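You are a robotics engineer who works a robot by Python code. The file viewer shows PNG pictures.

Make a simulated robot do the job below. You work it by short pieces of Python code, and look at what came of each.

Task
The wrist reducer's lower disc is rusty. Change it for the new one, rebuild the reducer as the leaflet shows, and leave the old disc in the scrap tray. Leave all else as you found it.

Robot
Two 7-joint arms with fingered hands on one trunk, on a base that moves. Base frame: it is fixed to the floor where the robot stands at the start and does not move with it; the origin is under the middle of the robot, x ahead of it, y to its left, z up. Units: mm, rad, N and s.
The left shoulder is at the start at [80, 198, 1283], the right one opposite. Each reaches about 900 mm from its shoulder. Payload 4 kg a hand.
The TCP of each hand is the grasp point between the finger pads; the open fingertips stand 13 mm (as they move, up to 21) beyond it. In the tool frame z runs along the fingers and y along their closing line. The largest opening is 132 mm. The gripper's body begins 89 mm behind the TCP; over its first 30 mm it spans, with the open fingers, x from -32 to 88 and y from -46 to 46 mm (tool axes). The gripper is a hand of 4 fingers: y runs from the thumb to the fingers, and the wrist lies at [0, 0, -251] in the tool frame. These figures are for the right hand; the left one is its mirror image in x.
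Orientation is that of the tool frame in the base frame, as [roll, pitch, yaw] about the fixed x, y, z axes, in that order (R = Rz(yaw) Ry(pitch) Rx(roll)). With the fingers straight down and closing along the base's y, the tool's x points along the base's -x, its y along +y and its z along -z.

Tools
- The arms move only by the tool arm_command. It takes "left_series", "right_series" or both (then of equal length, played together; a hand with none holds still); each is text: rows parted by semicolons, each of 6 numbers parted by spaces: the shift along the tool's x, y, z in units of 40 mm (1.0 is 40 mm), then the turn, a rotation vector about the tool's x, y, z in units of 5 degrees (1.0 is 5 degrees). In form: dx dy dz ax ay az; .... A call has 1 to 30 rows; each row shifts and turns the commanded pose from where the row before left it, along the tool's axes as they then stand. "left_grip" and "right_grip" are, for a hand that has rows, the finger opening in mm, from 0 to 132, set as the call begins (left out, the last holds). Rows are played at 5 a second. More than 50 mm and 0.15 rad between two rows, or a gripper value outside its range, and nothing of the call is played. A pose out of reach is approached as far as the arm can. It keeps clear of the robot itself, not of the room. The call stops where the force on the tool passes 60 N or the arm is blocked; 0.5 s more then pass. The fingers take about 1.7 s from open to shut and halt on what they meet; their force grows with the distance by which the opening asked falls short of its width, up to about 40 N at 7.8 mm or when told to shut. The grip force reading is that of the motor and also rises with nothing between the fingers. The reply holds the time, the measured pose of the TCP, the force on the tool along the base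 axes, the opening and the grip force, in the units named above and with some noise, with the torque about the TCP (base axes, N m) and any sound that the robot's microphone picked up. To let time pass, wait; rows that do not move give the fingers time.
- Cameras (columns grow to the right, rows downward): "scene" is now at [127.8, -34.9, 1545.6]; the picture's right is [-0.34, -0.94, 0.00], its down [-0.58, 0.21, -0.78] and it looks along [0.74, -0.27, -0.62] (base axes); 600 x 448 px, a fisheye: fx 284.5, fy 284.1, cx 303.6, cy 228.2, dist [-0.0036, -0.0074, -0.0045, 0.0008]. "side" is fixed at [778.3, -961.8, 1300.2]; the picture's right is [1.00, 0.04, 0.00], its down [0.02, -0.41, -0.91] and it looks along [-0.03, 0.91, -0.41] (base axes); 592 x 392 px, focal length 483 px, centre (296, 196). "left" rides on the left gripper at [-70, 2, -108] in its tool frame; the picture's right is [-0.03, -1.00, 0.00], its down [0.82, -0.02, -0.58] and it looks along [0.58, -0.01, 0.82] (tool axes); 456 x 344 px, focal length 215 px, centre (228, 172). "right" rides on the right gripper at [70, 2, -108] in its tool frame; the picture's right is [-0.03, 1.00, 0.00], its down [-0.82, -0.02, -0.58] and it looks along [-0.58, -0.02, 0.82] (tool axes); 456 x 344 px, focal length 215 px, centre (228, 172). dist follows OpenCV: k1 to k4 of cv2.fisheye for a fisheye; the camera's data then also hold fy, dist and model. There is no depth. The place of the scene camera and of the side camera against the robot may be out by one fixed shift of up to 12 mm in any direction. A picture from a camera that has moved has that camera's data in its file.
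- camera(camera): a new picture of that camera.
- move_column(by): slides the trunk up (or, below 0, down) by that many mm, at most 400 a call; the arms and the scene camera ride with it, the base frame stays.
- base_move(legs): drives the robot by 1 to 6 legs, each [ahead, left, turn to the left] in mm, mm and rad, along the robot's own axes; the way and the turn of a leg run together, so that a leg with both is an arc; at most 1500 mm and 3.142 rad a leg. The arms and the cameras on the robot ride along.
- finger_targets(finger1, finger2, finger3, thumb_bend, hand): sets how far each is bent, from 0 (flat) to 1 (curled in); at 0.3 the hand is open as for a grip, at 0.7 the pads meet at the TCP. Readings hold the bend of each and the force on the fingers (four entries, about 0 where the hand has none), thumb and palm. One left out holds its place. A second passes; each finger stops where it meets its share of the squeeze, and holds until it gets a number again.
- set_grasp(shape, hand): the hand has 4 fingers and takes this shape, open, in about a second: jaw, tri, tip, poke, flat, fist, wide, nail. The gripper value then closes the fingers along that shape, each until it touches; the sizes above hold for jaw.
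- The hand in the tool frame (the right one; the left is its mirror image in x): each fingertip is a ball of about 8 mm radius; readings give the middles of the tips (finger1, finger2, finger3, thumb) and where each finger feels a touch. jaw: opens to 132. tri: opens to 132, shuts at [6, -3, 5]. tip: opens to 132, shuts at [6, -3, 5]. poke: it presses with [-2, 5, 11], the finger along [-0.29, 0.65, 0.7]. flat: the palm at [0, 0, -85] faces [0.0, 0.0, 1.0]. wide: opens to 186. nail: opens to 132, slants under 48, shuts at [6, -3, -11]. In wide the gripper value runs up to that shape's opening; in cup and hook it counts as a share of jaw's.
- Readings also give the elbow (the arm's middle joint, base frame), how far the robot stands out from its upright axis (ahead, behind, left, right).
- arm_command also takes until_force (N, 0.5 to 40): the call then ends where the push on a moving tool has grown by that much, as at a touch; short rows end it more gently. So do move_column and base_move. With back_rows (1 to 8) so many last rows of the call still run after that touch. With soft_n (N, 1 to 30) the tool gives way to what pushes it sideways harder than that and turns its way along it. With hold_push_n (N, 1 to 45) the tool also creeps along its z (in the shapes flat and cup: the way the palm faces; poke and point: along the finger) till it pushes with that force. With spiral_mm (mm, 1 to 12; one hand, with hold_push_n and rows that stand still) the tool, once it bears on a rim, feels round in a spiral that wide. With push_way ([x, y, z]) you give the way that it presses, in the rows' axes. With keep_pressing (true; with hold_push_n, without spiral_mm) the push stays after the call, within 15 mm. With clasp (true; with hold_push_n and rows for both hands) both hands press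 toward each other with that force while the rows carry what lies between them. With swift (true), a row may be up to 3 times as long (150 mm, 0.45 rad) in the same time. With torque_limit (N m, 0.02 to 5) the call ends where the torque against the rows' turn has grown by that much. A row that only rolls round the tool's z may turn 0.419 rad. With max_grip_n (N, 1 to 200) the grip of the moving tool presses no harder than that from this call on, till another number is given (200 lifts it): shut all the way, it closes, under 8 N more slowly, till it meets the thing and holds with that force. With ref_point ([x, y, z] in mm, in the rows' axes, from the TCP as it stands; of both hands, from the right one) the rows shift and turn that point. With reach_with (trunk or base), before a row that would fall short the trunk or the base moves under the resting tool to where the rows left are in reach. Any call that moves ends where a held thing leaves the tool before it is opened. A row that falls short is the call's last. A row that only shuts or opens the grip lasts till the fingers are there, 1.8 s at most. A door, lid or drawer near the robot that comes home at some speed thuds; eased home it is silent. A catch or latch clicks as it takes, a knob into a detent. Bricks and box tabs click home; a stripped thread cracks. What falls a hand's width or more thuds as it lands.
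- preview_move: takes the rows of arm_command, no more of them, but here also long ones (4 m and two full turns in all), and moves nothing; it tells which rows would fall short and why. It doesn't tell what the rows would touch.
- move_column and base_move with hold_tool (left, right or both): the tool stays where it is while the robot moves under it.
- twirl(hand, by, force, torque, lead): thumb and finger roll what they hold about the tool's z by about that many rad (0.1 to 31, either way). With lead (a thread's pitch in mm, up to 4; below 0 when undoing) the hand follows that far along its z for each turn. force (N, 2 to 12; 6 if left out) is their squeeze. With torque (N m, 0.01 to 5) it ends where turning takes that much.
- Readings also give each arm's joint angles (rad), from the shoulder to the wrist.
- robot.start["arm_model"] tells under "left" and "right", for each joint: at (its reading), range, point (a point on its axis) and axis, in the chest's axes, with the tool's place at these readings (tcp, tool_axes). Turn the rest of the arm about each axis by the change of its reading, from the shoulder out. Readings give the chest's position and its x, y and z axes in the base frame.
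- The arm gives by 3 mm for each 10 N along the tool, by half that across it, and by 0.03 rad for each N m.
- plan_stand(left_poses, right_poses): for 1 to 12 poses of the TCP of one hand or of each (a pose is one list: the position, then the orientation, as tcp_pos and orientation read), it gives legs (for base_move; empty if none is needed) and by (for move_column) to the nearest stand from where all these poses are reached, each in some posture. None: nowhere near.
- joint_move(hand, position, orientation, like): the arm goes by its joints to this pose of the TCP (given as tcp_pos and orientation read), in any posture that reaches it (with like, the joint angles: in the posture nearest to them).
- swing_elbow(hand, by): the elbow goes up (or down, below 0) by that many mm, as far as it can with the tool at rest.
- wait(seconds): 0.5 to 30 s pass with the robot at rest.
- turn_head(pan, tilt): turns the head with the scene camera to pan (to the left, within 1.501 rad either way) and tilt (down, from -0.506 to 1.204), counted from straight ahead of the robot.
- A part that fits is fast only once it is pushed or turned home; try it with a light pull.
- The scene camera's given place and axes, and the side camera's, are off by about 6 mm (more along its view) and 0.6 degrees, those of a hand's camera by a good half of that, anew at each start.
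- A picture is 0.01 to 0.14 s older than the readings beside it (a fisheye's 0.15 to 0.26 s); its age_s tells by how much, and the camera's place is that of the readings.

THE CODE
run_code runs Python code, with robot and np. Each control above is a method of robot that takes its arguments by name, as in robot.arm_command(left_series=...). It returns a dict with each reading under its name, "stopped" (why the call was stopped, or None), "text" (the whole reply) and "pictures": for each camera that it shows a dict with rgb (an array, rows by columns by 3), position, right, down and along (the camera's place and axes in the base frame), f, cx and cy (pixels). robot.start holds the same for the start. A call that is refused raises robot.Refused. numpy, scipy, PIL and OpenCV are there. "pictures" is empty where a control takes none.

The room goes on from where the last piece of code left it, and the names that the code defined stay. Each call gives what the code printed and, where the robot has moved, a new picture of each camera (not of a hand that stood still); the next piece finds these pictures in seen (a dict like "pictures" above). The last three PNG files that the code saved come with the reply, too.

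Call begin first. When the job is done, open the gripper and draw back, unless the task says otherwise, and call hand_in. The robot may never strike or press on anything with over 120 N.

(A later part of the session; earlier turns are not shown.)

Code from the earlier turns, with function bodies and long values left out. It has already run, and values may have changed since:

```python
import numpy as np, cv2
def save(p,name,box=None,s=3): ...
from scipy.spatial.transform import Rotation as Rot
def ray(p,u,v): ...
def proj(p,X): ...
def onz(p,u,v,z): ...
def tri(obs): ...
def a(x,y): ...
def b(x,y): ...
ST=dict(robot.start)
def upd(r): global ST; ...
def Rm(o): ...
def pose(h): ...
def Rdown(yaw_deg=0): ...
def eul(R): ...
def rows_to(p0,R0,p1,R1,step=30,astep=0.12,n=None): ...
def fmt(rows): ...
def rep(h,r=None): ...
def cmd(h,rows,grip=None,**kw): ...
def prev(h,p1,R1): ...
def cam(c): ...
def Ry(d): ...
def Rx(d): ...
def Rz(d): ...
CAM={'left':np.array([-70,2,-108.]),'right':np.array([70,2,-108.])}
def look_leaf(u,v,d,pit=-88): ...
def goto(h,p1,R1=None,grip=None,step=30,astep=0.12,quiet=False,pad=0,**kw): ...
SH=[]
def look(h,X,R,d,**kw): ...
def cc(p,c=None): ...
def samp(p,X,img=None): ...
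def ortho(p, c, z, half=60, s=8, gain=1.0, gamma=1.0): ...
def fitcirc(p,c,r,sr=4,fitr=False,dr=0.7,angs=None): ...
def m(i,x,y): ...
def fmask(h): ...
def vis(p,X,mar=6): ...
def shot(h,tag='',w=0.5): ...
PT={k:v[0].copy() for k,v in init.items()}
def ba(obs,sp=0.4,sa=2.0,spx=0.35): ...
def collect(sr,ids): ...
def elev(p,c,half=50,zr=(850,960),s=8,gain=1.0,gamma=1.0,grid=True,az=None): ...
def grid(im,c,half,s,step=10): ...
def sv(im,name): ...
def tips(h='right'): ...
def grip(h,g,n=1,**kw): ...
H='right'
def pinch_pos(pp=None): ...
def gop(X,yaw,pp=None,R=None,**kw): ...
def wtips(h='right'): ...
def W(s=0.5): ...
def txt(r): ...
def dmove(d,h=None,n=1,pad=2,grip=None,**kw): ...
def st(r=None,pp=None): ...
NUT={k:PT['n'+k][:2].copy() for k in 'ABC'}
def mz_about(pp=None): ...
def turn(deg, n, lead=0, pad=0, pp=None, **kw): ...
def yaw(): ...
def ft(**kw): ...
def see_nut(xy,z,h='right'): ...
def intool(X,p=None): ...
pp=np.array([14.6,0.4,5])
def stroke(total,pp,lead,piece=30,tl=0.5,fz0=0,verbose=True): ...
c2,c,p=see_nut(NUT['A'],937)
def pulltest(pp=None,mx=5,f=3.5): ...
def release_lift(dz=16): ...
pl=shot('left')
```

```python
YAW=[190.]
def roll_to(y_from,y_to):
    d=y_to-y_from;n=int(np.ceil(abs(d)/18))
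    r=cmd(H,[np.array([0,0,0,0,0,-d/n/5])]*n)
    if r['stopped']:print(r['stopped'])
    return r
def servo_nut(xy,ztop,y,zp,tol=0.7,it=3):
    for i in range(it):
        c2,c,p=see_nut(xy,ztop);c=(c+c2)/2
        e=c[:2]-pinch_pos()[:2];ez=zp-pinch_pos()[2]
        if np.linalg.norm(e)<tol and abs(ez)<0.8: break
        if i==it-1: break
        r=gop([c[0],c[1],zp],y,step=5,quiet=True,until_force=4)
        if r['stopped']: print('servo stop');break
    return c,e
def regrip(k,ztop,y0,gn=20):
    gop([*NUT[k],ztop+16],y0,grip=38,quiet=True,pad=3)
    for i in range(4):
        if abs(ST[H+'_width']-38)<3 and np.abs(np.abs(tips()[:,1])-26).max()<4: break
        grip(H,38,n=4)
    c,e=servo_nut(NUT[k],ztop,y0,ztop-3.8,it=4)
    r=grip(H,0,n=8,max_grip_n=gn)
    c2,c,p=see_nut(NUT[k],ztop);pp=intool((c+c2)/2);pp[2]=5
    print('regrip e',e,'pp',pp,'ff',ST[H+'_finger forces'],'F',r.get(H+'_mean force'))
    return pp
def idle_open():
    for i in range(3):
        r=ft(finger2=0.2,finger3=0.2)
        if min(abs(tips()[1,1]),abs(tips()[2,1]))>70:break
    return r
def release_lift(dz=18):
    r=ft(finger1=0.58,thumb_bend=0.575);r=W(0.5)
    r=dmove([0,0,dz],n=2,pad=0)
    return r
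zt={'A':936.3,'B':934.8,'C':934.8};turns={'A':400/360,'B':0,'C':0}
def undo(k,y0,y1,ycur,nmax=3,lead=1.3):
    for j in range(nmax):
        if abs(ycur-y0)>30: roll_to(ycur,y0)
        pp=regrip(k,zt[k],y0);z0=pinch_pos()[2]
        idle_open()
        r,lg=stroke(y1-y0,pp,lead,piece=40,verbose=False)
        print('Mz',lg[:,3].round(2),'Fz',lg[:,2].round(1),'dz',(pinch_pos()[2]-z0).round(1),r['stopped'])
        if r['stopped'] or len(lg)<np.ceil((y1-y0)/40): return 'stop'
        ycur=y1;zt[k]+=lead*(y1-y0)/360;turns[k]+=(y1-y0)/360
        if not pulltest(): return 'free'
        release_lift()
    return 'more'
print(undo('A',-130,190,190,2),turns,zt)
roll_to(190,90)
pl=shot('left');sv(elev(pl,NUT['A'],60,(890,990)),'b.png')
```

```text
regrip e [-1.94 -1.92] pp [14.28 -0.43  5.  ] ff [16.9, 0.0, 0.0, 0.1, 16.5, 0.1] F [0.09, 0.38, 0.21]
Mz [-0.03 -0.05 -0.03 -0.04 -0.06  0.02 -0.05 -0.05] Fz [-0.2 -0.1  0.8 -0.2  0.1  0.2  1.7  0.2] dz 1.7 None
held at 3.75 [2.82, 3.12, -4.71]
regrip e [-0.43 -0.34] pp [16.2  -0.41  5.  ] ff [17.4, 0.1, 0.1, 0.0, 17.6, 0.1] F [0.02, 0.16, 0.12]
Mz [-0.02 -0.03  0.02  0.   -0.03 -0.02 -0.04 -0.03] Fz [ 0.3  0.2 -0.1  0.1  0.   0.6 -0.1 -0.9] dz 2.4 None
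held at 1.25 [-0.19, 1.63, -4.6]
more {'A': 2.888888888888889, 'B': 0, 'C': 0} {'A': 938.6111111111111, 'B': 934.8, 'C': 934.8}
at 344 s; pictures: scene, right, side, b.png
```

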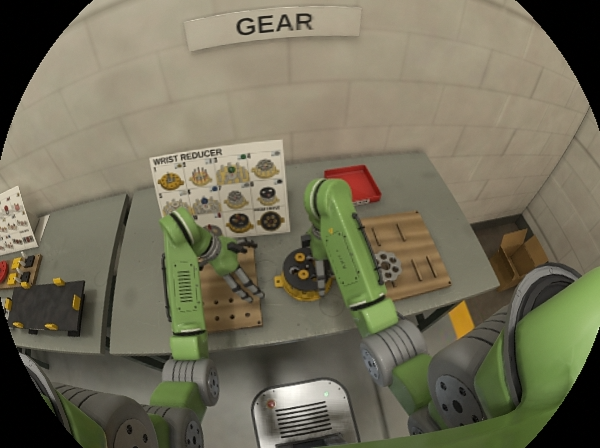

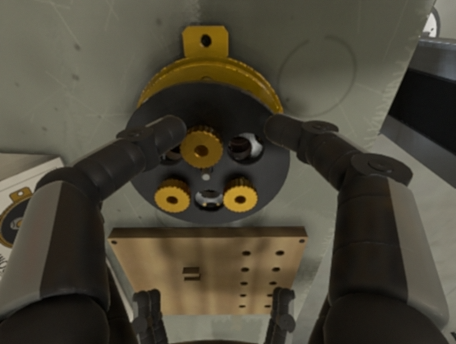

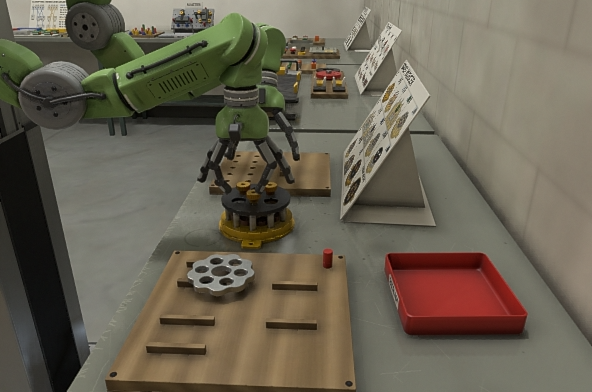

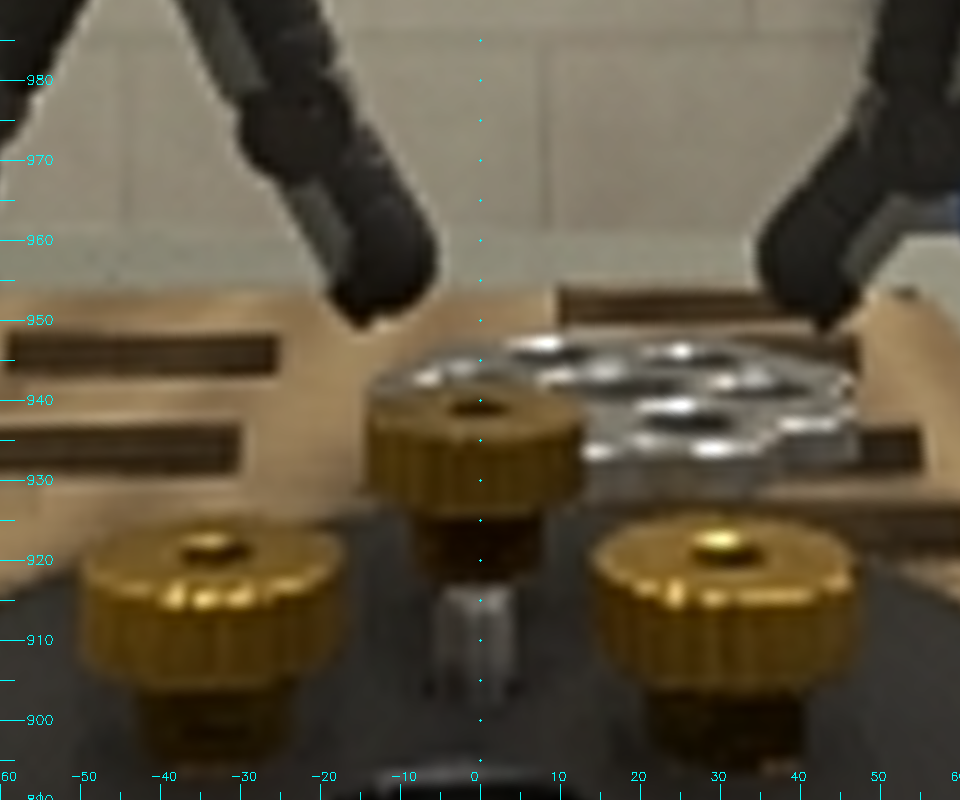

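```python
roll_to(90,-130)
gop([*NUT['A'],958],-130,pad=3)
def true_pin():
    p=shot(H,w=0.5);c,_,_=fitcirc(p,[*NUT['A'],939],4.15,sr=2.5)
    return pinch_pos()[:2]+NUT['A']-c[:2]
t0=true_pin();r0=pinch_pos();cum=np.zeros(3)
for d in [(1,0,0),(1,0,0),(1,0,0),(-1,0,0),(-1,0,0),(-1,0,0),(0,1,0),(0,1,0),(0,1,0),(0,-1,0),(0,-1,0),(0,-1,0),(0,0,-2),(0,0,-2),(0,0,2),(0,0,2)]:
    r=dmove(d,pad=1);cum+=d;t=true_pin();print(cum,'read',pinch_pos()-r0,'cam',t-t0,np.degrees(ST['right_orientation']),ST['chest position'])
```

```text
right p [ 661.7 -141.   962.2] eul [-179.74    0.06   50.36] F [0.3, 1.0, -1.0] M [0.02, 0.0, -0.01] w 42.5 gf 0.1 stop None t 347.6
[1. 0. 0.] read [ 0.3 -1.1  1.3] cam [ 0.38 -0.3 ] [-179.74    0.06   50.36] [203.4, -0.1, 1381.9]
[2. 0. 0.] read [ 1.8 -0.6  1.2] cam [2.   0.97] [-179.74    0.06   50.36] [203.4, -0.1, 1381.9]
[3. 0. 0.] read [3.2 0.1 1.3] cam [3.46 1.09] [-179.74    0.06   50.36] [203.4, -0.1, 1381.9]
[2. 0. 0.] read [ 1.  -2.3 -0.3] cam [-0.39 -1.61] [-179.74    0.06   50.36] [203.4, -0.1, 1381.9]
[1. 0. 0.] read [ 1.  -1.4  0.5] cam [0.5  0.48] [-179.74    0.06   50.36] [203.5, -0.1, 1381.9]
[0. 0. 0.] read [-0.1 -0.4  0.3] cam [-0.3   1.99] [-179.74    0.06   50.36] [203.4, -0.1, 1381.9]
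[0. 1. 0.] read [ 0.  -0.2  0.6] cam [-0.12  2.08] [-179.74    0.06   50.36] [203.4, -0.1, 1381.9]
[0. 2. 0.] read [ 0.2 -0.1  1.2] cam [-0.92  0.91] [-179.74    0.06   50.36] [203.4, -0.1, 1381.9]
[0. 3. 0.] read [0.3 1.6 0.1] cam [0.17 3.21] [-179.74    0.06   50.36] [203.4, -0.1, 1381.9]
[0. 2. 0.] read [-0.4  0.5  0.6] cam [-1.6   1.39] [-179.74    0.06   50.36] [203.4, -0.1, 1381.9]
[0. 1. 0.] read [1.7 0.5 1.3] cam [1.81 1.61] [-179.74    0.06   50.36] [203.4, -0.1, 1381.9]
[0. 0. 0.] read [-0.3  0.  -0.1] cam [-0.47  0.84] [-179.74    0.06   50.36] [203.4, -0.1, 1381.9]
[ 0.  0. -2.] read [ 0.4 -0.2 -0.4] cam [0.88 0.88] [-179.74    0.06   50.36] [203.4, -0.1, 1381.9]
[ 0.  0. -4.] read [-0.3 -1.6 -3.4] cam [-1.08 -0.76] [-179.74    0.06   50.36] [203.4, -0.1, 1381.9]
[ 0.  0. -2.] read [-0.7  0.5 -1.8] cam [-0.76  1.87] [-179.74    0.06   50.36] [203.4, -0.1, 1381.9]
[0. 0. 0.] read [ 0.1 -1.5  0.3] cam [-0.2  -1.66] [-179.74    0.06   50.36] [203.4, -0.1, 1381.9]
at 365 s; pictures: scene, right, side
```

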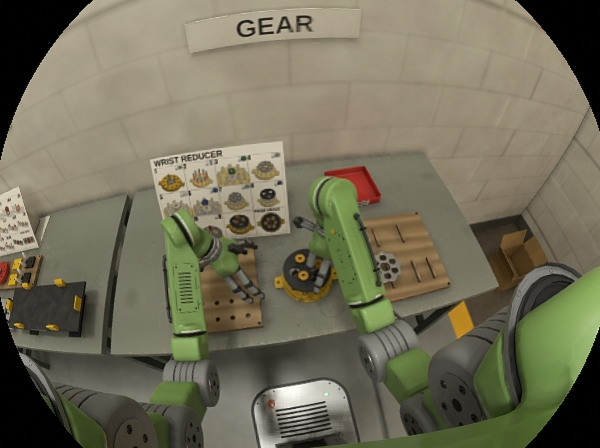

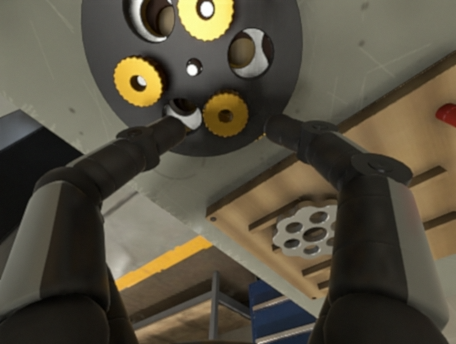

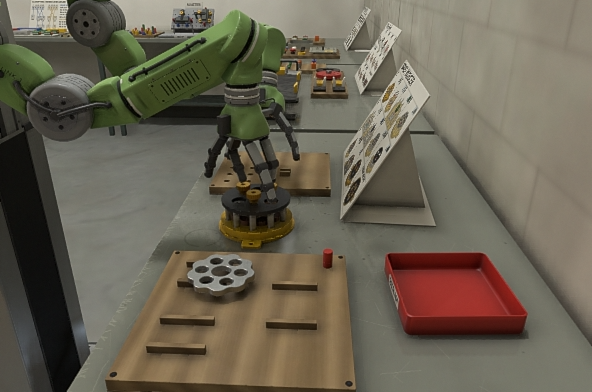

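```python
base=None
for p in SH[-17:]:
    c,_,_=fitcirc(p,[*NUT['A'],939],4.15,sr=2.5);uv=proj(cc(p),c)[0]
    cb,_,_=fitcirc(p,PT['nB'],4.15,sr=2.5);
    q=cc(p)
    print(p['R'].T@(p['position']-p['tcp']),'uv',uv,'c',c[:2]-NUT['A'],cb[:2]-NUT['B'],'tcp',p['tcp'],'campos',p['position'])
```

```text
[  70.33    1.14 -109.98] uv [226.01 116.5 ] c [0.4  1.46] [-0.21  1.67] tcp [ 661.7 -141.   962.1] campos [ 707.9  -87.8 1072. ]
[  70.32    1.29 -106.68] uv [225.14 117.45] c [0.32 0.67] [0.12 0.1 ] tcp [ 662.  -142.1  963.4] campos [ 708.3  -89.  1070. ]
[  69.83    1.95 -107.28] uv [223.09 119.67] c [ 0.2  -0.11] [-0.08 -0.3 ] tcp [ 663.5 -141.6  963.3] campos [ 710.   -89.3 1070.5]
[  69.21    1.82 -107.48] uv [221.96 120.4 ] c [0.14 0.48] [-0.26  0.34] tcp [ 664.9 -140.9  963.4] campos [ 710.9  -89.  1070.8]
[  72.71    2.29 -108.08] uv [222.57 119.11] c [1.79 0.77] [1.58 0.16] tcp [ 662.7 -143.3  961.8] campos [ 711.3  -89.  1069.8]
[  69.69    2.72 -107.88] uv [223.42 117.12] c [ 0.9  -0.42] [ 0.6 -0.8] tcp [ 662.7 -142.4  962.6] campos [ 709.7  -90.7 1070.4]
[  68.93    3.21 -108.18] uv [225.2  117.13] c [ 0.6  -0.92] [ 0.02 -0.9 ] tcp [ 661.6 -141.4  962.4] campos [ 708.5  -90.6 1070.5]
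[  68.93    3.21 -108.28] uv [225.07 117.2 ] c [ 0.52 -0.82] [-0.   -0.94] tcp [ 661.7 -141.2  962.7] campos [ 708.6  -90.4 1070.9]
[  71.76    2.55 -108.88] uv [225.95 118.61] c [1.52 0.45] [0.81 0.59] tcp [ 661.9 -141.1  963.3] campos [ 710.1  -87.7 1072.1]
[  69.27    1.9  -107.68] uv [228.1  120.12] c [ 0.53 -0.15] [ 0.25 -0.68] tcp [ 662.  -139.4  962.2] campos [ 708.1  -87.5 1069.8]
[  71.3     2.16 -108.38] uv [227.65 118.76] c [1.6  0.58] [1.15 0.42] tcp [ 661.3 -140.5  962.7] campos [ 708.9  -87.2 1071. ]
[  68.57    1.05 -107.57] uv [225.73 118.22] c [0.29 0.35] [-0.14 -0.01] tcp [ 663.4 -140.5  963.4] campos [ 708.4  -88.6 1070.9]
[  69.75    2.79 -108.98] uv [224.87 116.84] c [0.57 0.62] [0.13 0.59] tcp [ 661.4 -141.   962. ] campos [ 708.5  -89.3 1070.9]
[  68.92    1.8  -107.28] uv [224.67 118.1 ] c [-0.08  0.39] [-0.26  0.02] tcp [ 662.1 -141.2  961.7] campos [ 707.9  -89.5 1068.9]
[  71.34    2.52 -108.58] uv [224.45 119.1 ] c [1.18 0.62] [0.82 0.39] tcp [ 661.4 -142.6  958.7] campos [ 709.3  -89.5 1067.2]
[  69.03    2.87 -108.38] uv [226.23 117.86] c [0.46 0.09] [ 0.08 -0.2 ] tcp [ 661.  -140.5  960.3] campos [ 707.7  -89.4 1068.6]
[  70.78    0.9  -107.68] uv [225.2  116.16] c [0.7  1.62] [0.68 1.01] tcp [ 661.8 -142.5  962.4] campos [ 708.1  -88.8 1070. ]
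at 365 s; pictures: none, as the robot has not moved
```

```python
MOUNT={}
for h in('left','right'):
    ps=[p for p in SH if p['h']==h]
    pos=np.mean([p['R'].T@(p['position']-p['tcp']) for p in ps],0)
    Rr=Rot.from_matrix([p['R'].T@np.stack([p['right'],p['down'],p['along']],1) for p in ps]).mean().as_matrix()
    MOUNT[h]=(pos,Rr);print(h,len(ps),pos,Rr.T.round(4).tolist())
    MOUNT[h]=(CAM[h]*0.5+pos*0.5,Rr)
def rawpose(h): return np.array(ST[h+'_tcp_pos'],float),Rm(ST[h+'_orientation'])
KF={h:dict(p=rawpose(h)[0],R=rawpose(h)[1],P=0.5,Pa=0.5,last=None,lastc=None) for h in('left','right')}
def kreset(h):
    p,R=rawpose(h);KF[h].update(p=p,R=R,P=0.5,Pa=0.5,last=p.copy())
def kmeas(h,p,R,Rn=0.5):
    k=KF[h];e=p-k['p'];ea=Rot.from_matrix(k['R'].T@R).as_rotvec()
    if np.linalg.norm(e)>4.5 or np.linalg.norm(ea)>0.025:
        k.update(p=p.copy(),R=R,P=Rn,Pa=Rn);return
    g=k['P']/(k['P']+Rn);k['p']=k['p']+g*e;k['P']*=1-g
    g=k['Pa']/(k['Pa']+Rn);k['R']=k['R']@Rot.from_rotvec(g*ea).as_matrix();k['Pa']*=1-g
def pose(h): return KF[h]['p'].copy(),KF[h]['R'].copy()
def cmd(h,rows,grip=None,**kw):
    a={h+'_series':fmt(rows)}
    if grip is not None: a[h+'_grip']=grip
    F0=np.array(ST[h+'_ft_force'])
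    r=upd(robot.arm_command(**a,**kw));k=KF[h]
    free=r['stopped'] or any(x in kw for x in('hold_push_n','soft_n','spiral_mm'))
    if free:
        p,R=rawpose(h);k.update(p=p,P=0.5);k['Pa']+=0.3
        if all(np.abs(x[3:]).max()<1e-4 for x in rows): kmeas(h,p,R);k['P']=0.5
        else: k.update(R=R,Pa=0.5)
    else:
        rp=np.array(kw.get('ref_point',[0,0,0]),float);q=k['p']+k['R']@rp;R=k['R'];L=0;A=0
        for x in rows:
            q=q+R@(x[:3]*40);R=R@Rot.from_rotvec(np.radians(x[3:]*5)).as_matrix();L+=np.linalg.norm(x[:3]*40);A+=np.linalg.norm(x[3:]*5)
        k['p']=q-R@rp;k['R']=R
        dF=np.linalg.norm(np.array(ST[h+'_ft_force'])-F0)
        k['P']+=0.01+min(0.4,L*0.003+A*0.004)+(0.1*dF**2 if dF>2.5 else 0);k['Pa']+=0.005+min(0.1,L*0.0005+A*0.001)
        p,R=rawpose(h)
        if k['last'] is None or np.linalg.norm(p-k['last'])>0.35: kmeas(h,p,R)
    k['last']=rawpose(h)[0]
    return r
def shot(h,tag='',w=0.5):
    if w: W(w)
    p=dict(cam(h));mp,mR=MOUNT[h];k=KF[h]
    A=np.stack([p['right'],p['down'],p['along']],1);Rt=Rot.from_matrix(A@mR.T).as_matrix()
    if k['lastc'] is None or np.linalg.norm(p['position']-k['lastc'])>0.35: kmeas(h,p['position']-k['R']@mp,Rt,0.7)
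    k['lastc']=p['position'].copy()
    t,R=pose(h);p['rawpos']=p['position'];p['position']=t+R@mp;p['right'],p['down'],p['along']=(R@mR).T
    p['h']=h;p['tcp'],p['R']=t,R;p['tag']=tag;SH.append(p);return p
for d in [(1,0,0),(1,0,0),(0,1,0),(0,1,0),(-2,0,0),(0,-2,0)]:
    r=dmove(d,pad=1);p=shot(H);c,_,_=fitcirc(p,[*NUT['A'],939],4.15,sr=2.5);c1,_,_=fitcirc(p,[*NUT['A'],939],13.4,sr=2.5);print(pinch_pos(),c[:2]-NUT['A'],c1[:2]-NUT['A'],fitcirc(p,PT['nB'],4.15,sr=2.5)[0][:2]-NUT['B'])
```

```text
left 31 [ -70.92    1.67 -109.21] [[-0.025, -0.9997, -0.0002], [0.8156, -0.0203, -0.5783], [0.5781, -0.0146, 0.8158]]
right 62 [  69.83    1.79 -108.28] [[-0.0259, 0.9997, 0.0004], [-0.8159, -0.0209, -0.5778], [-0.5776, -0.0153, 0.8162]]
[ 673.85 -128.36  957.48] [0.53 0.16] [ 0.7  -0.18] [ 0.05 -0.01]
[ 674.81 -128.46  957.55] [0.48 0.05] [ 0.66 -0.14] [ 0.04 -0.2 ]
[ 674.81 -127.46  957.55] [0.38 1.05] [0.61 0.81] [-0.01  0.79]
[ 675.22 -126.69  957.68] [0.57 0.78] [0.77 0.46] [0.24 0.39]
[ 673.31 -126.64  957.42] [ 0.34 -0.08] [ 0.3  -0.25] [-0.1  -0.42]
[ 673.3  -128.54  957.58] [ 0.53 -0.23] [ 0.63 -0.49] [ 0.28 -0.53]
at 371 s; pictures: scene, side
```

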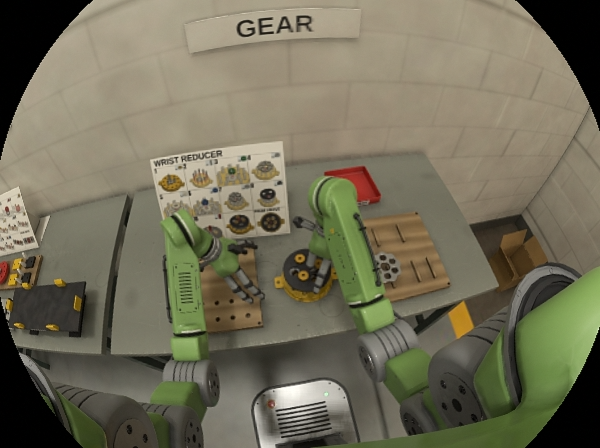

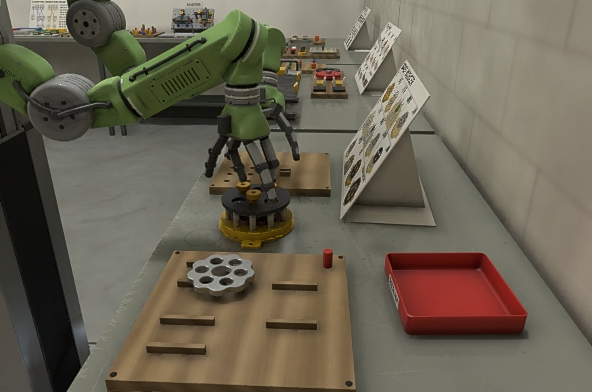

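```python
MOUNT['left']=(np.array([-69.9,1.8,-108.2]),MOUNT['left'][1])
zt['A']=938.6
res=undo('A',-130,190,-130,4,lead=1.25);print(res,turns,zt)
pr=shot('right');pl=shot('left');sv(elev(pl,NUT['A'],60,(890,990)),'b.png');st()
```

```text
regrip e [ 0.36 -0.49] pp [18.12  0.19  5.  ] ff [16.9, 0.0, 0.1, 0.1, 17.6, 0.0] F [-0.45, 0.07, 0.0]
Mz [-0.01 -0.02 -0.03  0.01 -0.01 -0.02 -0.02 -0.02] Fz [-0.1  0.3  0.   0.4 -0.1  0.2  1.1  0.4] dz 0.8 None
held at 2.5 [0.38, -0.14, -5.12]
regrip e [-0.18 -0.45] pp [17.4   0.25  5.  ] ff [18.0, 0.1, 0.0, 0.0, 18.5, 0.0] F [-0.15, 0.27, 0.26]
Mz [-0.03 -0.04 -0.01 -0.05  0.03  0.02 -0.    0.02] Fz [ 0.2 -0.   0.4 -0.1  0.4  0.   0.4 -0.2] dz 0.5 None
free [0.15, 0.17, -0.15]
free {'A': 4.666666666666666, 'B': 0, 'C': 0} {'A': 940.8222222222222, 'B': 934.8, 'C': 934.8}
pin [ 675.05 -128.06  940.43] F [-0.6, -0.3, -1.1] M [-0.01, 0.01, 0.02] w 22.2 ff [19.4, 0.1, 0.0, 0.0, 19.5, 0.1]
at 431 s; pictures: scene, right, side, b.png
```

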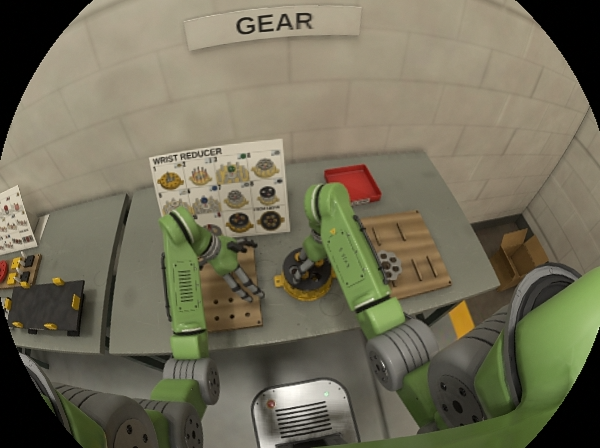

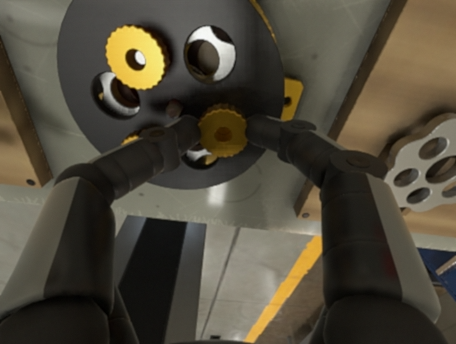

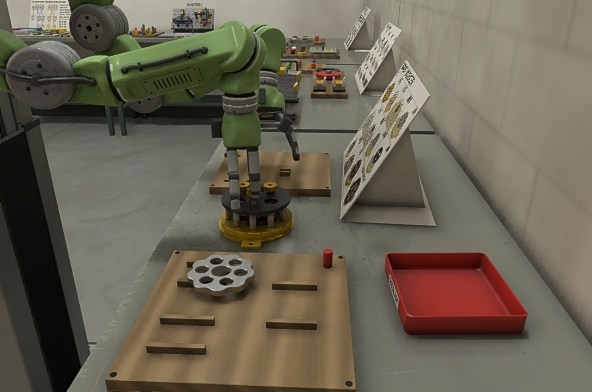

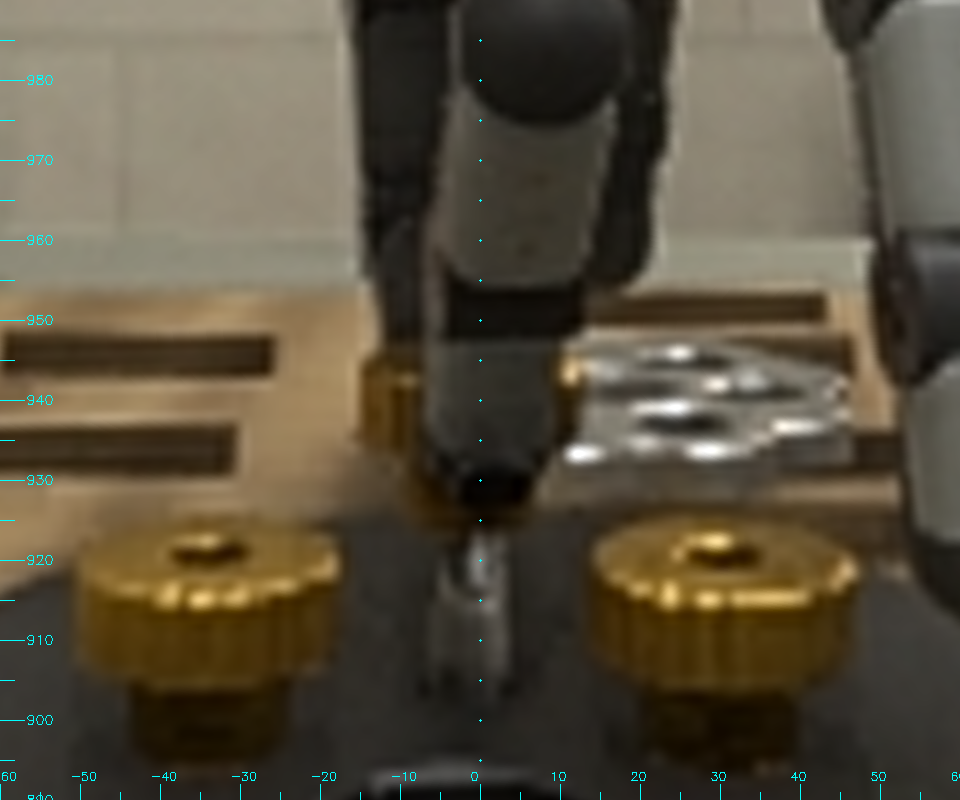

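```python
def idle_mid():
    for i in range(3):
        r=ft(finger2=0.57,finger3=0.57)
        if max(abs(tips()[1,1]),abs(tips()[2,1]))<36:break
PARK={}
def park_nut(k,xy,zs,ycur,y=0):
    r=dmove([0,0,10],n=4,pad=0);st(r)
    r=dmove([0,0,25],n=2,pad=0)
    idle_mid();st()
    if abs(ycur-y)>10: roll_to(ycur,y)
    gop([*xy,965],y,quiet=True);gop([*xy,zs+16.2+7],y,pad=1,quiet=True);st()
    pr=shot(H)
    r=gop([*xy,zs+16.2-4],y,step=1,until_force=2,quiet=True);r=W();st(r)
    zz=pinch_pos()[2]
    r=ft(finger1=0.58,thumb_bend=0.575);r=W();st(r)
    r=dmove([0,0,22],n=3,pad=0)
    c2,c,p=see_nut(xy,zs+20);print(c2,c);PARK[k]=(np.array(c2[:2]),zs,zz)
    save(p,'a.png',(128,20,328,200),4)
    r=dmove([0,0,965-pinch_pos()[2]],n=3,pad=0)
park_nut('A',[750,-268],871,190)
```

```text
pin [ 674.8  -128.37  950.71] F [-0.1, -0.2, -0.3] M [-0.04, 0.03, -0.01] w 22.2 ff [19.4, 0.1, 0.0, 0.0, 19.4, 0.1]  
pin [ 674.9  -128.27  975.83] F [0.2, 0.0, -0.7] M [0.02, 0.01, -0.02] w 22.2 ff [19.5, 0.0, 0.1, 0.0, 19.5, 0.0]  
pin [ 750.71 -268.13  895.09] F [0.6, 0.2, -1.2] M [0.01, 0.0, 0.02] w 22.1 ff [19.3, 0.1, 0.0, 0.1, 19.3, 0.0]  
right p [ 767.3 -268.2  891.3] eul [-179.91    0.06  179.68] F [0.1, -0.3, -0.2] M [0.01, 0.0, -0.02] w 22.1 gf 19.4 stop stopped in row 12 (right hand): the force on the tool changed by as much as was asked; the commanded pose now lies on the row's line, as far along as the tool got t 443.8
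pin [ 749.31 -268.11  886.28] F [-0.28, 0.09, 0.4] M [0.01, 0.01, -0.01] w 22.1 ff [19.7, 0.0, 0.0, 0.0, 19.6, 0.1]  
pin [ 749.31 -268.11  886.28] F [-0.03, -0.01, 0.22] M [-0.02, -0.03, 0.0] w 44.3 ff [0.0, 0.0, 0.0, 0.1, 0.0, 0.1]  
[ 749.85 -270.52  891.  ] [ 749.25 -270.67  891.  ]
at 448 s; pictures: scene, right, side, a.png
```

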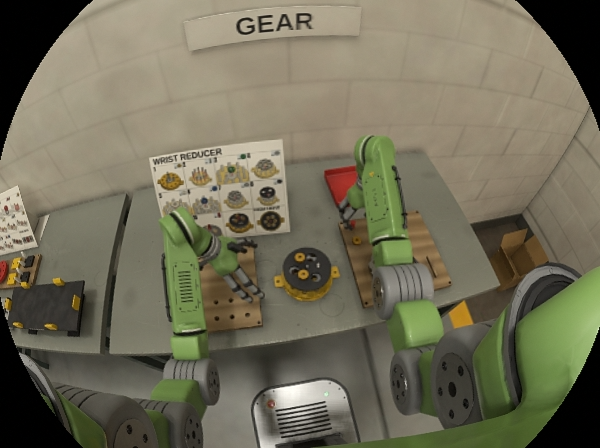

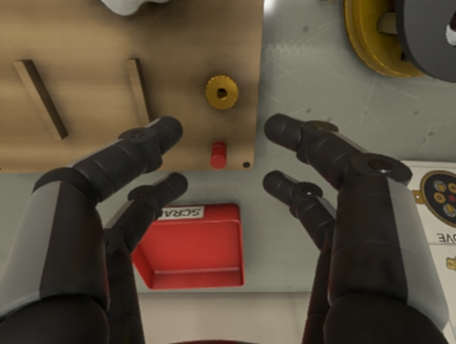

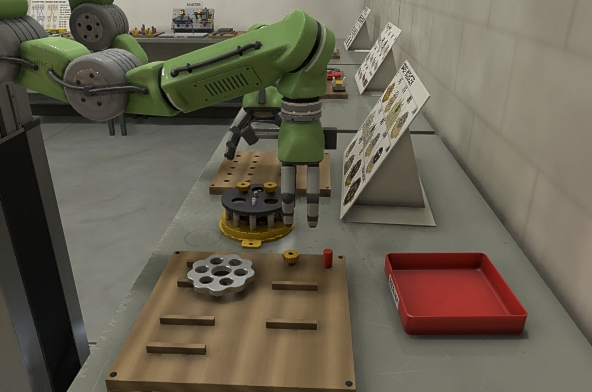

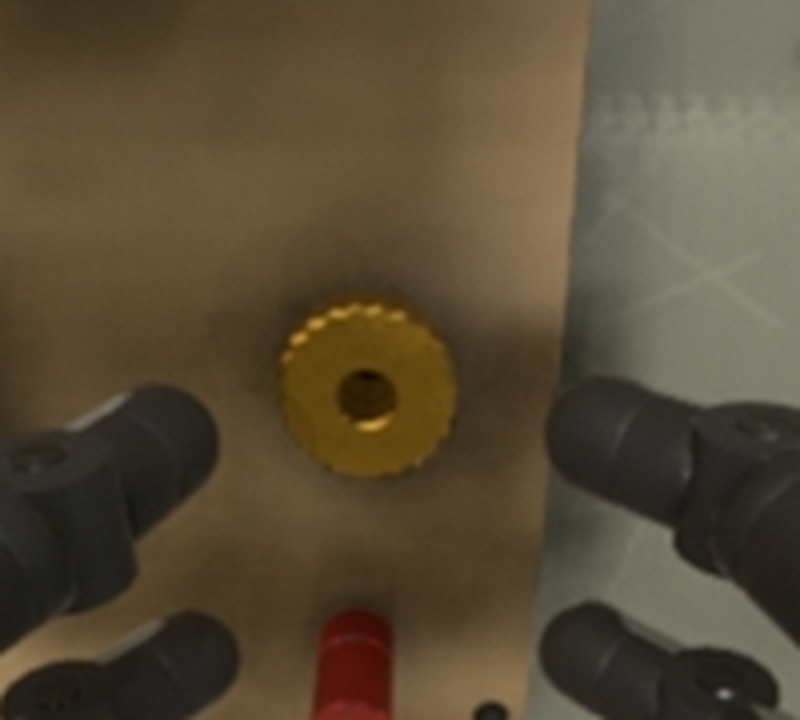

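```python
gop([*NUT['C'],960],-30,quiet=True)
res=undo('C',-30,195,-30,4,lead=1.25);print(res,turns,zt)
pr=shot('right');pl=shot('left');sv(elev(pl,NUT['C'],60,(890,990)),'b.png');st()
```

```text
regrip e [0.15 0.45] pp [17.55  0.43  5.  ] ff [16.6, 0.0, 0.1, 0.0, 16.7, 0.0] F [-0.25, -0.01, 0.03]
Mz [-0.04 -0.01  0.   -0.04 -0.03  0.01] Fz [ 0.3 -0.2 -2.4 -0.  -0.2  0.4] dz -0.0 None
held at 3.75 [0.21, -0.11, -6.17]
regrip e [-1.11  0.16] pp [18.82 -0.29  5.  ] ff [18.1, 0.0, 0.1, 0.0, 18.0, 0.0] F [0.0, 0.07, 0.17]
Mz [-0.01 -0.03 -0.07 -0.02 -0.07 -0.02] Fz [-0.1  0.2 -0.  -0.1  0.1  0.3] dz -0.2 None
held at 2.5 [0.82, 0.86, -3.76]
regrip e [-0.12  0.39] pp [18.1   0.43  5.  ] ff [17.5, 0.1, 0.0, 0.0, 17.5, 0.1] F [0.23, 0.07, 0.04]
Mz [ 0.01 -0.01 -0.02 -0.04 -0.02 -0.02] Fz [-0.  -0.4 -0.3 -0.1 -0.  -0. ] dz 0.4 None
held at 2.5 [0.43, 1.23, -4.69]
regrip e [-0.53  0.8 ] pp [17.33  0.23  5.  ] ff [17.5, 0.1, 0.0, 0.1, 17.3, 0.0] F [-0.03, 0.03, 0.08]
Mz [-0.03  0.    0.01  0.02 -0.03 -0.  ] Fz [-0.2 -0.8  0.9  0.2 -0.4  0.6] dz 0.9 None
held at 2.5 [-0.19, 0.11, -4.85]
more {'A': 4.666666666666666, 'B': 0, 'C': 2.5} {'A': 940.8222222222222, 'B': 934.8, 'C': 937.925}
pin [702.33 -82.77 951.14] F [0.0, -0.4, -0.7] M [-0.02, 0.02, 0.0] w 43.1 ff [0.0, 0.1, 0.0, 0.0, 0.0, 0.0]
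at 560 s; pictures: scene, right, side, b.png
```

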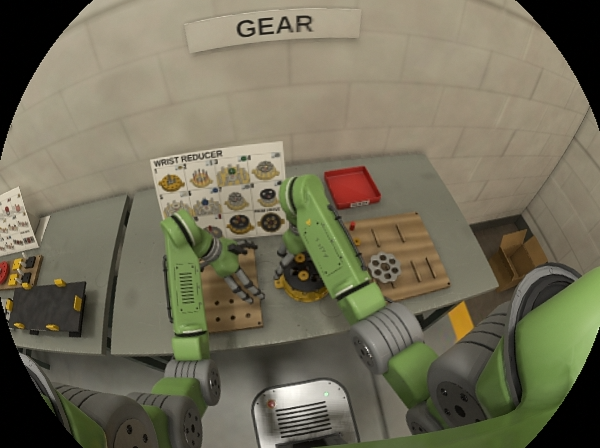

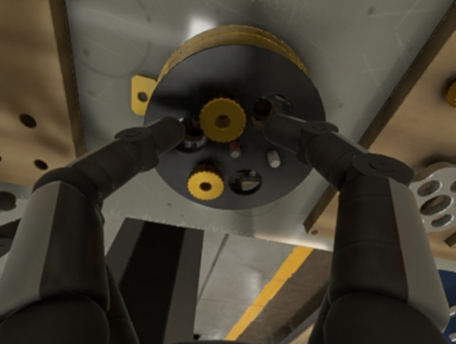

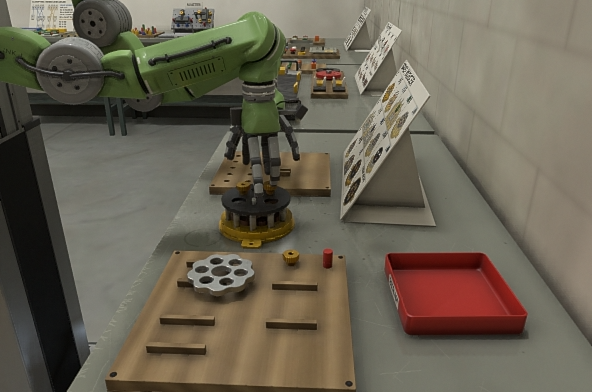

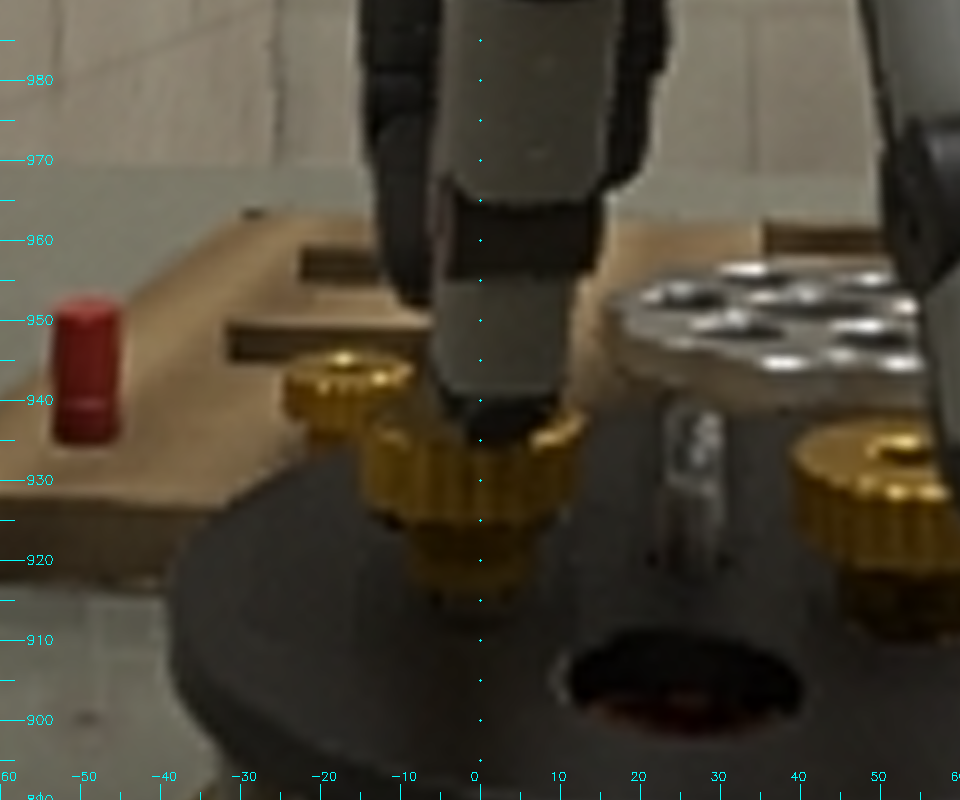

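```python
res=undo('C',-30,195,195,5,lead=1.25);print(res,turns,zt)
pr=shot('right');pl=shot('left');sv(elev(pl,NUT['C'],60,(890,990)),'b.png');st()
```

```text
regrip e [-0.18 -0.07] pp [17.47 -0.04  5.  ] ff [17.6, 0.0, 0.1, 0.0, 17.1, 0.1] F [0.19, 0.31, 0.03]
Mz [-0.05 -0.03 -0.02 -0.02 -0.02 -0.05] Fz [-0.3 -0.4  1.1 -0.3 -0.2  0.1] dz -0.2 None
held at 2.5 [0.1, -0.59, -4.51]
regrip e [0.29 0.45] pp [17.66  0.74  5.  ] ff [16.6, 0.1, 0.0, 0.0, 17.9, 0.0] F [-0.16, -0.37, 0.16]
Mz [-0.04 -0.03  0.01 -0.02 -0.02  0.  ] Fz [ 0.3 -0.4  1.  -0.4  0.8  0.3] dz 1.0 None
held at 2.5 [-0.01, -0.96, -4.68]
regrip e [0.42 0.01] pp [17.16  0.75  5.  ] ff [17.0, 0.0, 0.0, 0.0, 17.2, 0.1] F [0.09, -0.01, 0.07]
Mz [-0.03 -0.01 -0.02 -0.01 -0.01  0.02] Fz [-0.2 -0.8 -0.6 -0.9 -0.8 -0.8] dz 0.5 None
free [-0.34, -0.07, -0.41]
free {'A': 4.666666666666666, 'B': 0, 'C': 4.375} {'A': 940.8222222222222, 'B': 934.8, 'C': 940.26875}
pin [702.22 -82.05 941.57] F [0.1, 0.2, -0.7] M [0.0, 0.0, 0.02] w 22.2 ff [17.6, 0.0, 0.0, 0.0, 17.7, 0.0]
at 648 s; pictures: scene, right, side, b.png
```

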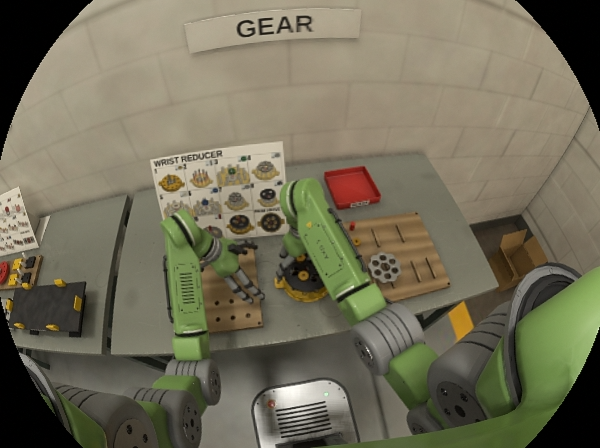

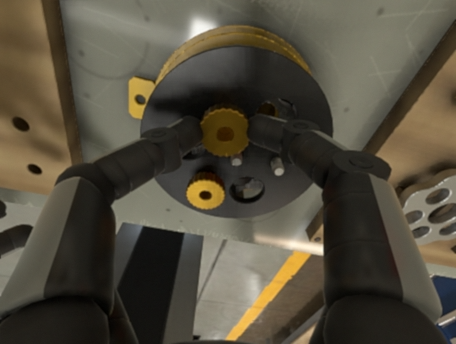

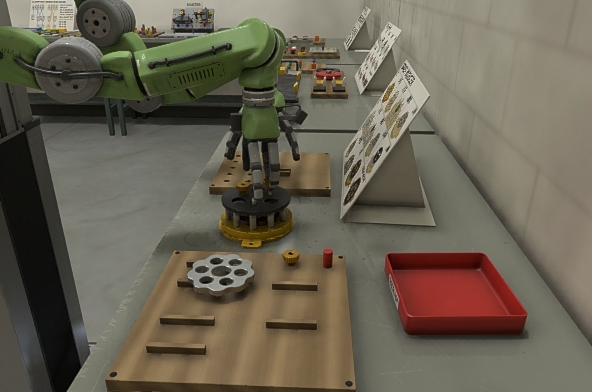

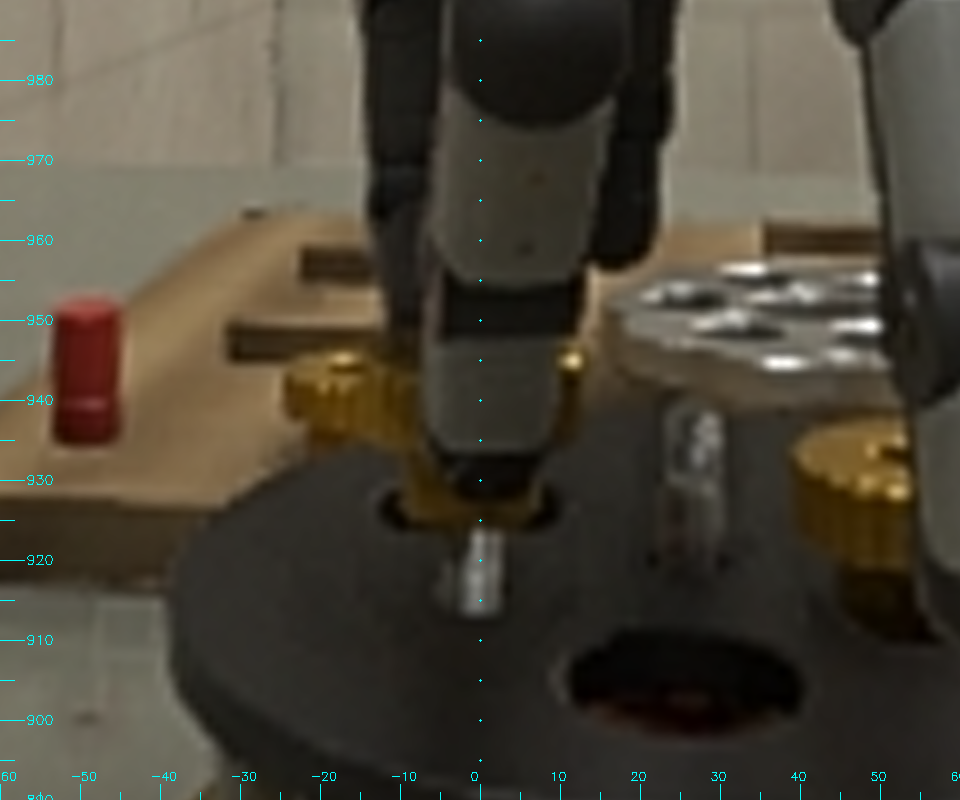

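```python
def park_nut(k,xy,zs,ycur,y=0):
    r=dmove([0,0,10],n=4,pad=0);st(r)
    r=dmove([0,0,25],n=2,pad=0)
    idle_mid();st()
    if abs(ycur-y)>10: roll_to(ycur,y)
    gop([*xy,965],y,quiet=True);gop([*xy,zs+16.2+8],y,pad=1,quiet=True);st()
    pr=shot(H)
    r=gop([*xy,zs+16.2-8],y,step=1,until_force=2,quiet=True);assert r['stopped'];r=W();st(r)
    zz=pinch_pos()[2];assert zz<zs+16.2+3
    r=ft(finger1=0.58,thumb_bend=0.575);r=W();st(r)
    r=dmove([0,0,22],n=3,pad=0)
    c2,c,p=see_nut(xy,zz+4);print(c2,c);PARK[k]=(np.array(c2[:2]),zs,zz)
    save(p,'a.png',(128,20,328,200),4)
    r=dmove([0,0,965-pinch_pos()[2]],n=3,pad=0)
park_nut('C',[788,-180],853,195)
```

```text
pin [702.11 -81.8  951.47] F [-0.5, 0.2, -0.4] M [0.0, 0.0, 0.04] w 22.2 ff [17.6, 0.1, 0.0, 0.0, 17.8, 0.0]  
pin [702.4  -81.53 976.27] F [0.6, -0.8, -0.5] M [-0.04, 0.01, -0.03] w 22.1 ff [17.8, 0.0, 0.0, 0.0, 17.8, 0.0]  
pin [ 787.69 -180.26  877.23] F [-0.2, -0.6, -0.7] M [0.01, -0.02, 0.01] w 22.1 ff [17.7, 0.0, 0.0, 0.0, 17.7, 0.1]  
right p [ 807.7 -179.8  871.6] eul [-179.74    0.17  179.85] F [0.0, -0.1, -0.2] M [0.01, 0.02, 0.04] w 22.1 gf 18.1 stop stopped in row 12 (right hand): the force on the tool changed by as much as was asked; the commanded pose now lies on the row's line, as far along as the tool got t 661.0
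pin [ 789.72 -179.78  866.55] F [-0.21, -0.39, 0.52] M [-0.03, 0.01, 0.06] w 22.1 ff [17.9, 0.0, 0.0, 0.0, 18.0, 0.0]  
pin [ 789.72 -179.78  866.55] F [0.11, -0.04, 0.25] M [0.01, -0.02, -0.01] w 44.6 ff [0.0, 0.0, 0.0, 0.1, 0.0, 0.1]  
[ 789.72 -181.1   870.55] [ 789.33 -181.38  870.55]
at 666 s; pictures: scene, right, side, a.png
```

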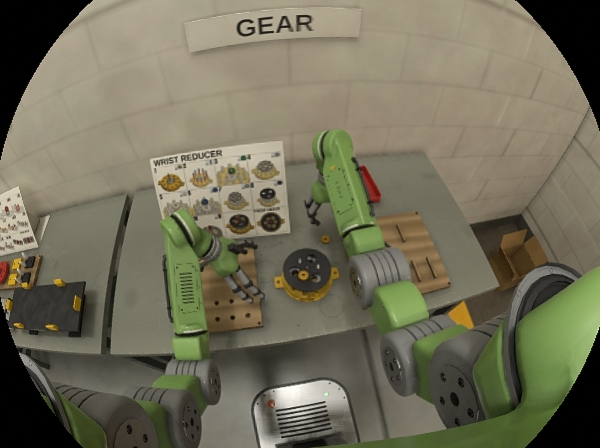

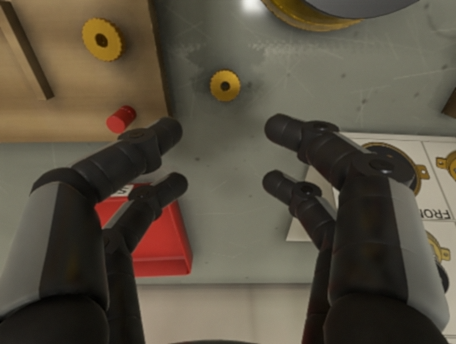

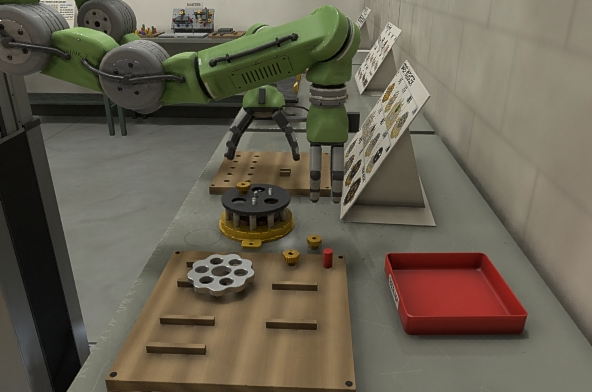

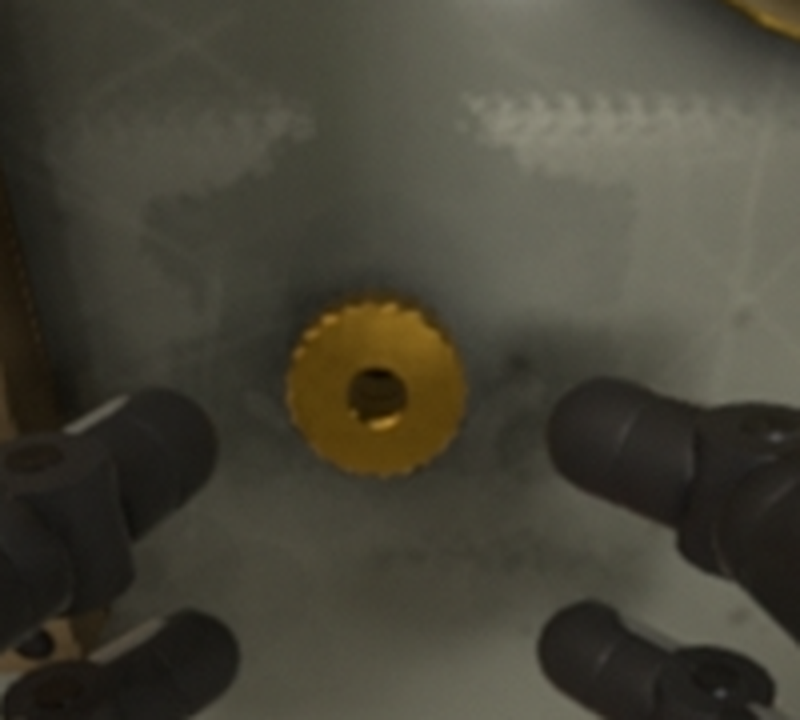

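```python
gop([*NUT['B'],960],0,quiet=True)
roll_to(0,-120);gop([*NUT['B'],952],-132);print(ST['right_joint angles'],ST.get("right joints allow a turn about the tool's z of"))
def regrip(k,ztop,y0,gn=20,op=34,dz=3.0):
    gop([*NUT[k],ztop+16],y0,grip=op,quiet=True,pad=3)
    for i in range(4):
        if abs(ST[H+'_width']-op)<3 and np.abs(np.abs(tips()[:,1])-op/2-7).max()<4: break
        grip(H,op,n=4)
    c,e=servo_nut(NUT[k],ztop,y0,max(ztop-3.8,min(932.3,ztop-2.5)) if k=='B' else ztop-3.8,it=3)
    r=grip(H,0,n=8,max_grip_n=gn)
    c2,c,p=see_nut(NUT[k],ztop);pp=intool((c+c2)/2);pp[2]=5
    print('regrip e',e,'pp',pp,'z',pinch_pos()[2].round(1),'ff',ST[H+'_finger forces'],'F',r.get(H+'_mean force'))
    return pp
pp=regrip('B',934.8,-132)
pr=shot('right');save(pr,'a.png',(128,20,328,200),4)
```

```text
right p [635.22 -95.44 957.09] eul [179.74  -0.29  48.01] F [-0.9, 0.2, -0.9] M [-0.02, -0.02, 0.03] w 44.6 gf 0.1 stop None t 670.3
[-0.283, -0.264, 0.845, 1.475, 1.888, 2.813, 2.906] [0.0, -6.283]
regrip e [-0.06 -0.25] pp [17.42  0.18  5.  ] z 931.9 ff [17.7, 0.0, 0.1, 0.0, 18.6, 0.1] F [-0.21, 0.36, 0.35]
at 679 s; pictures: scene, right, side, a.png
```

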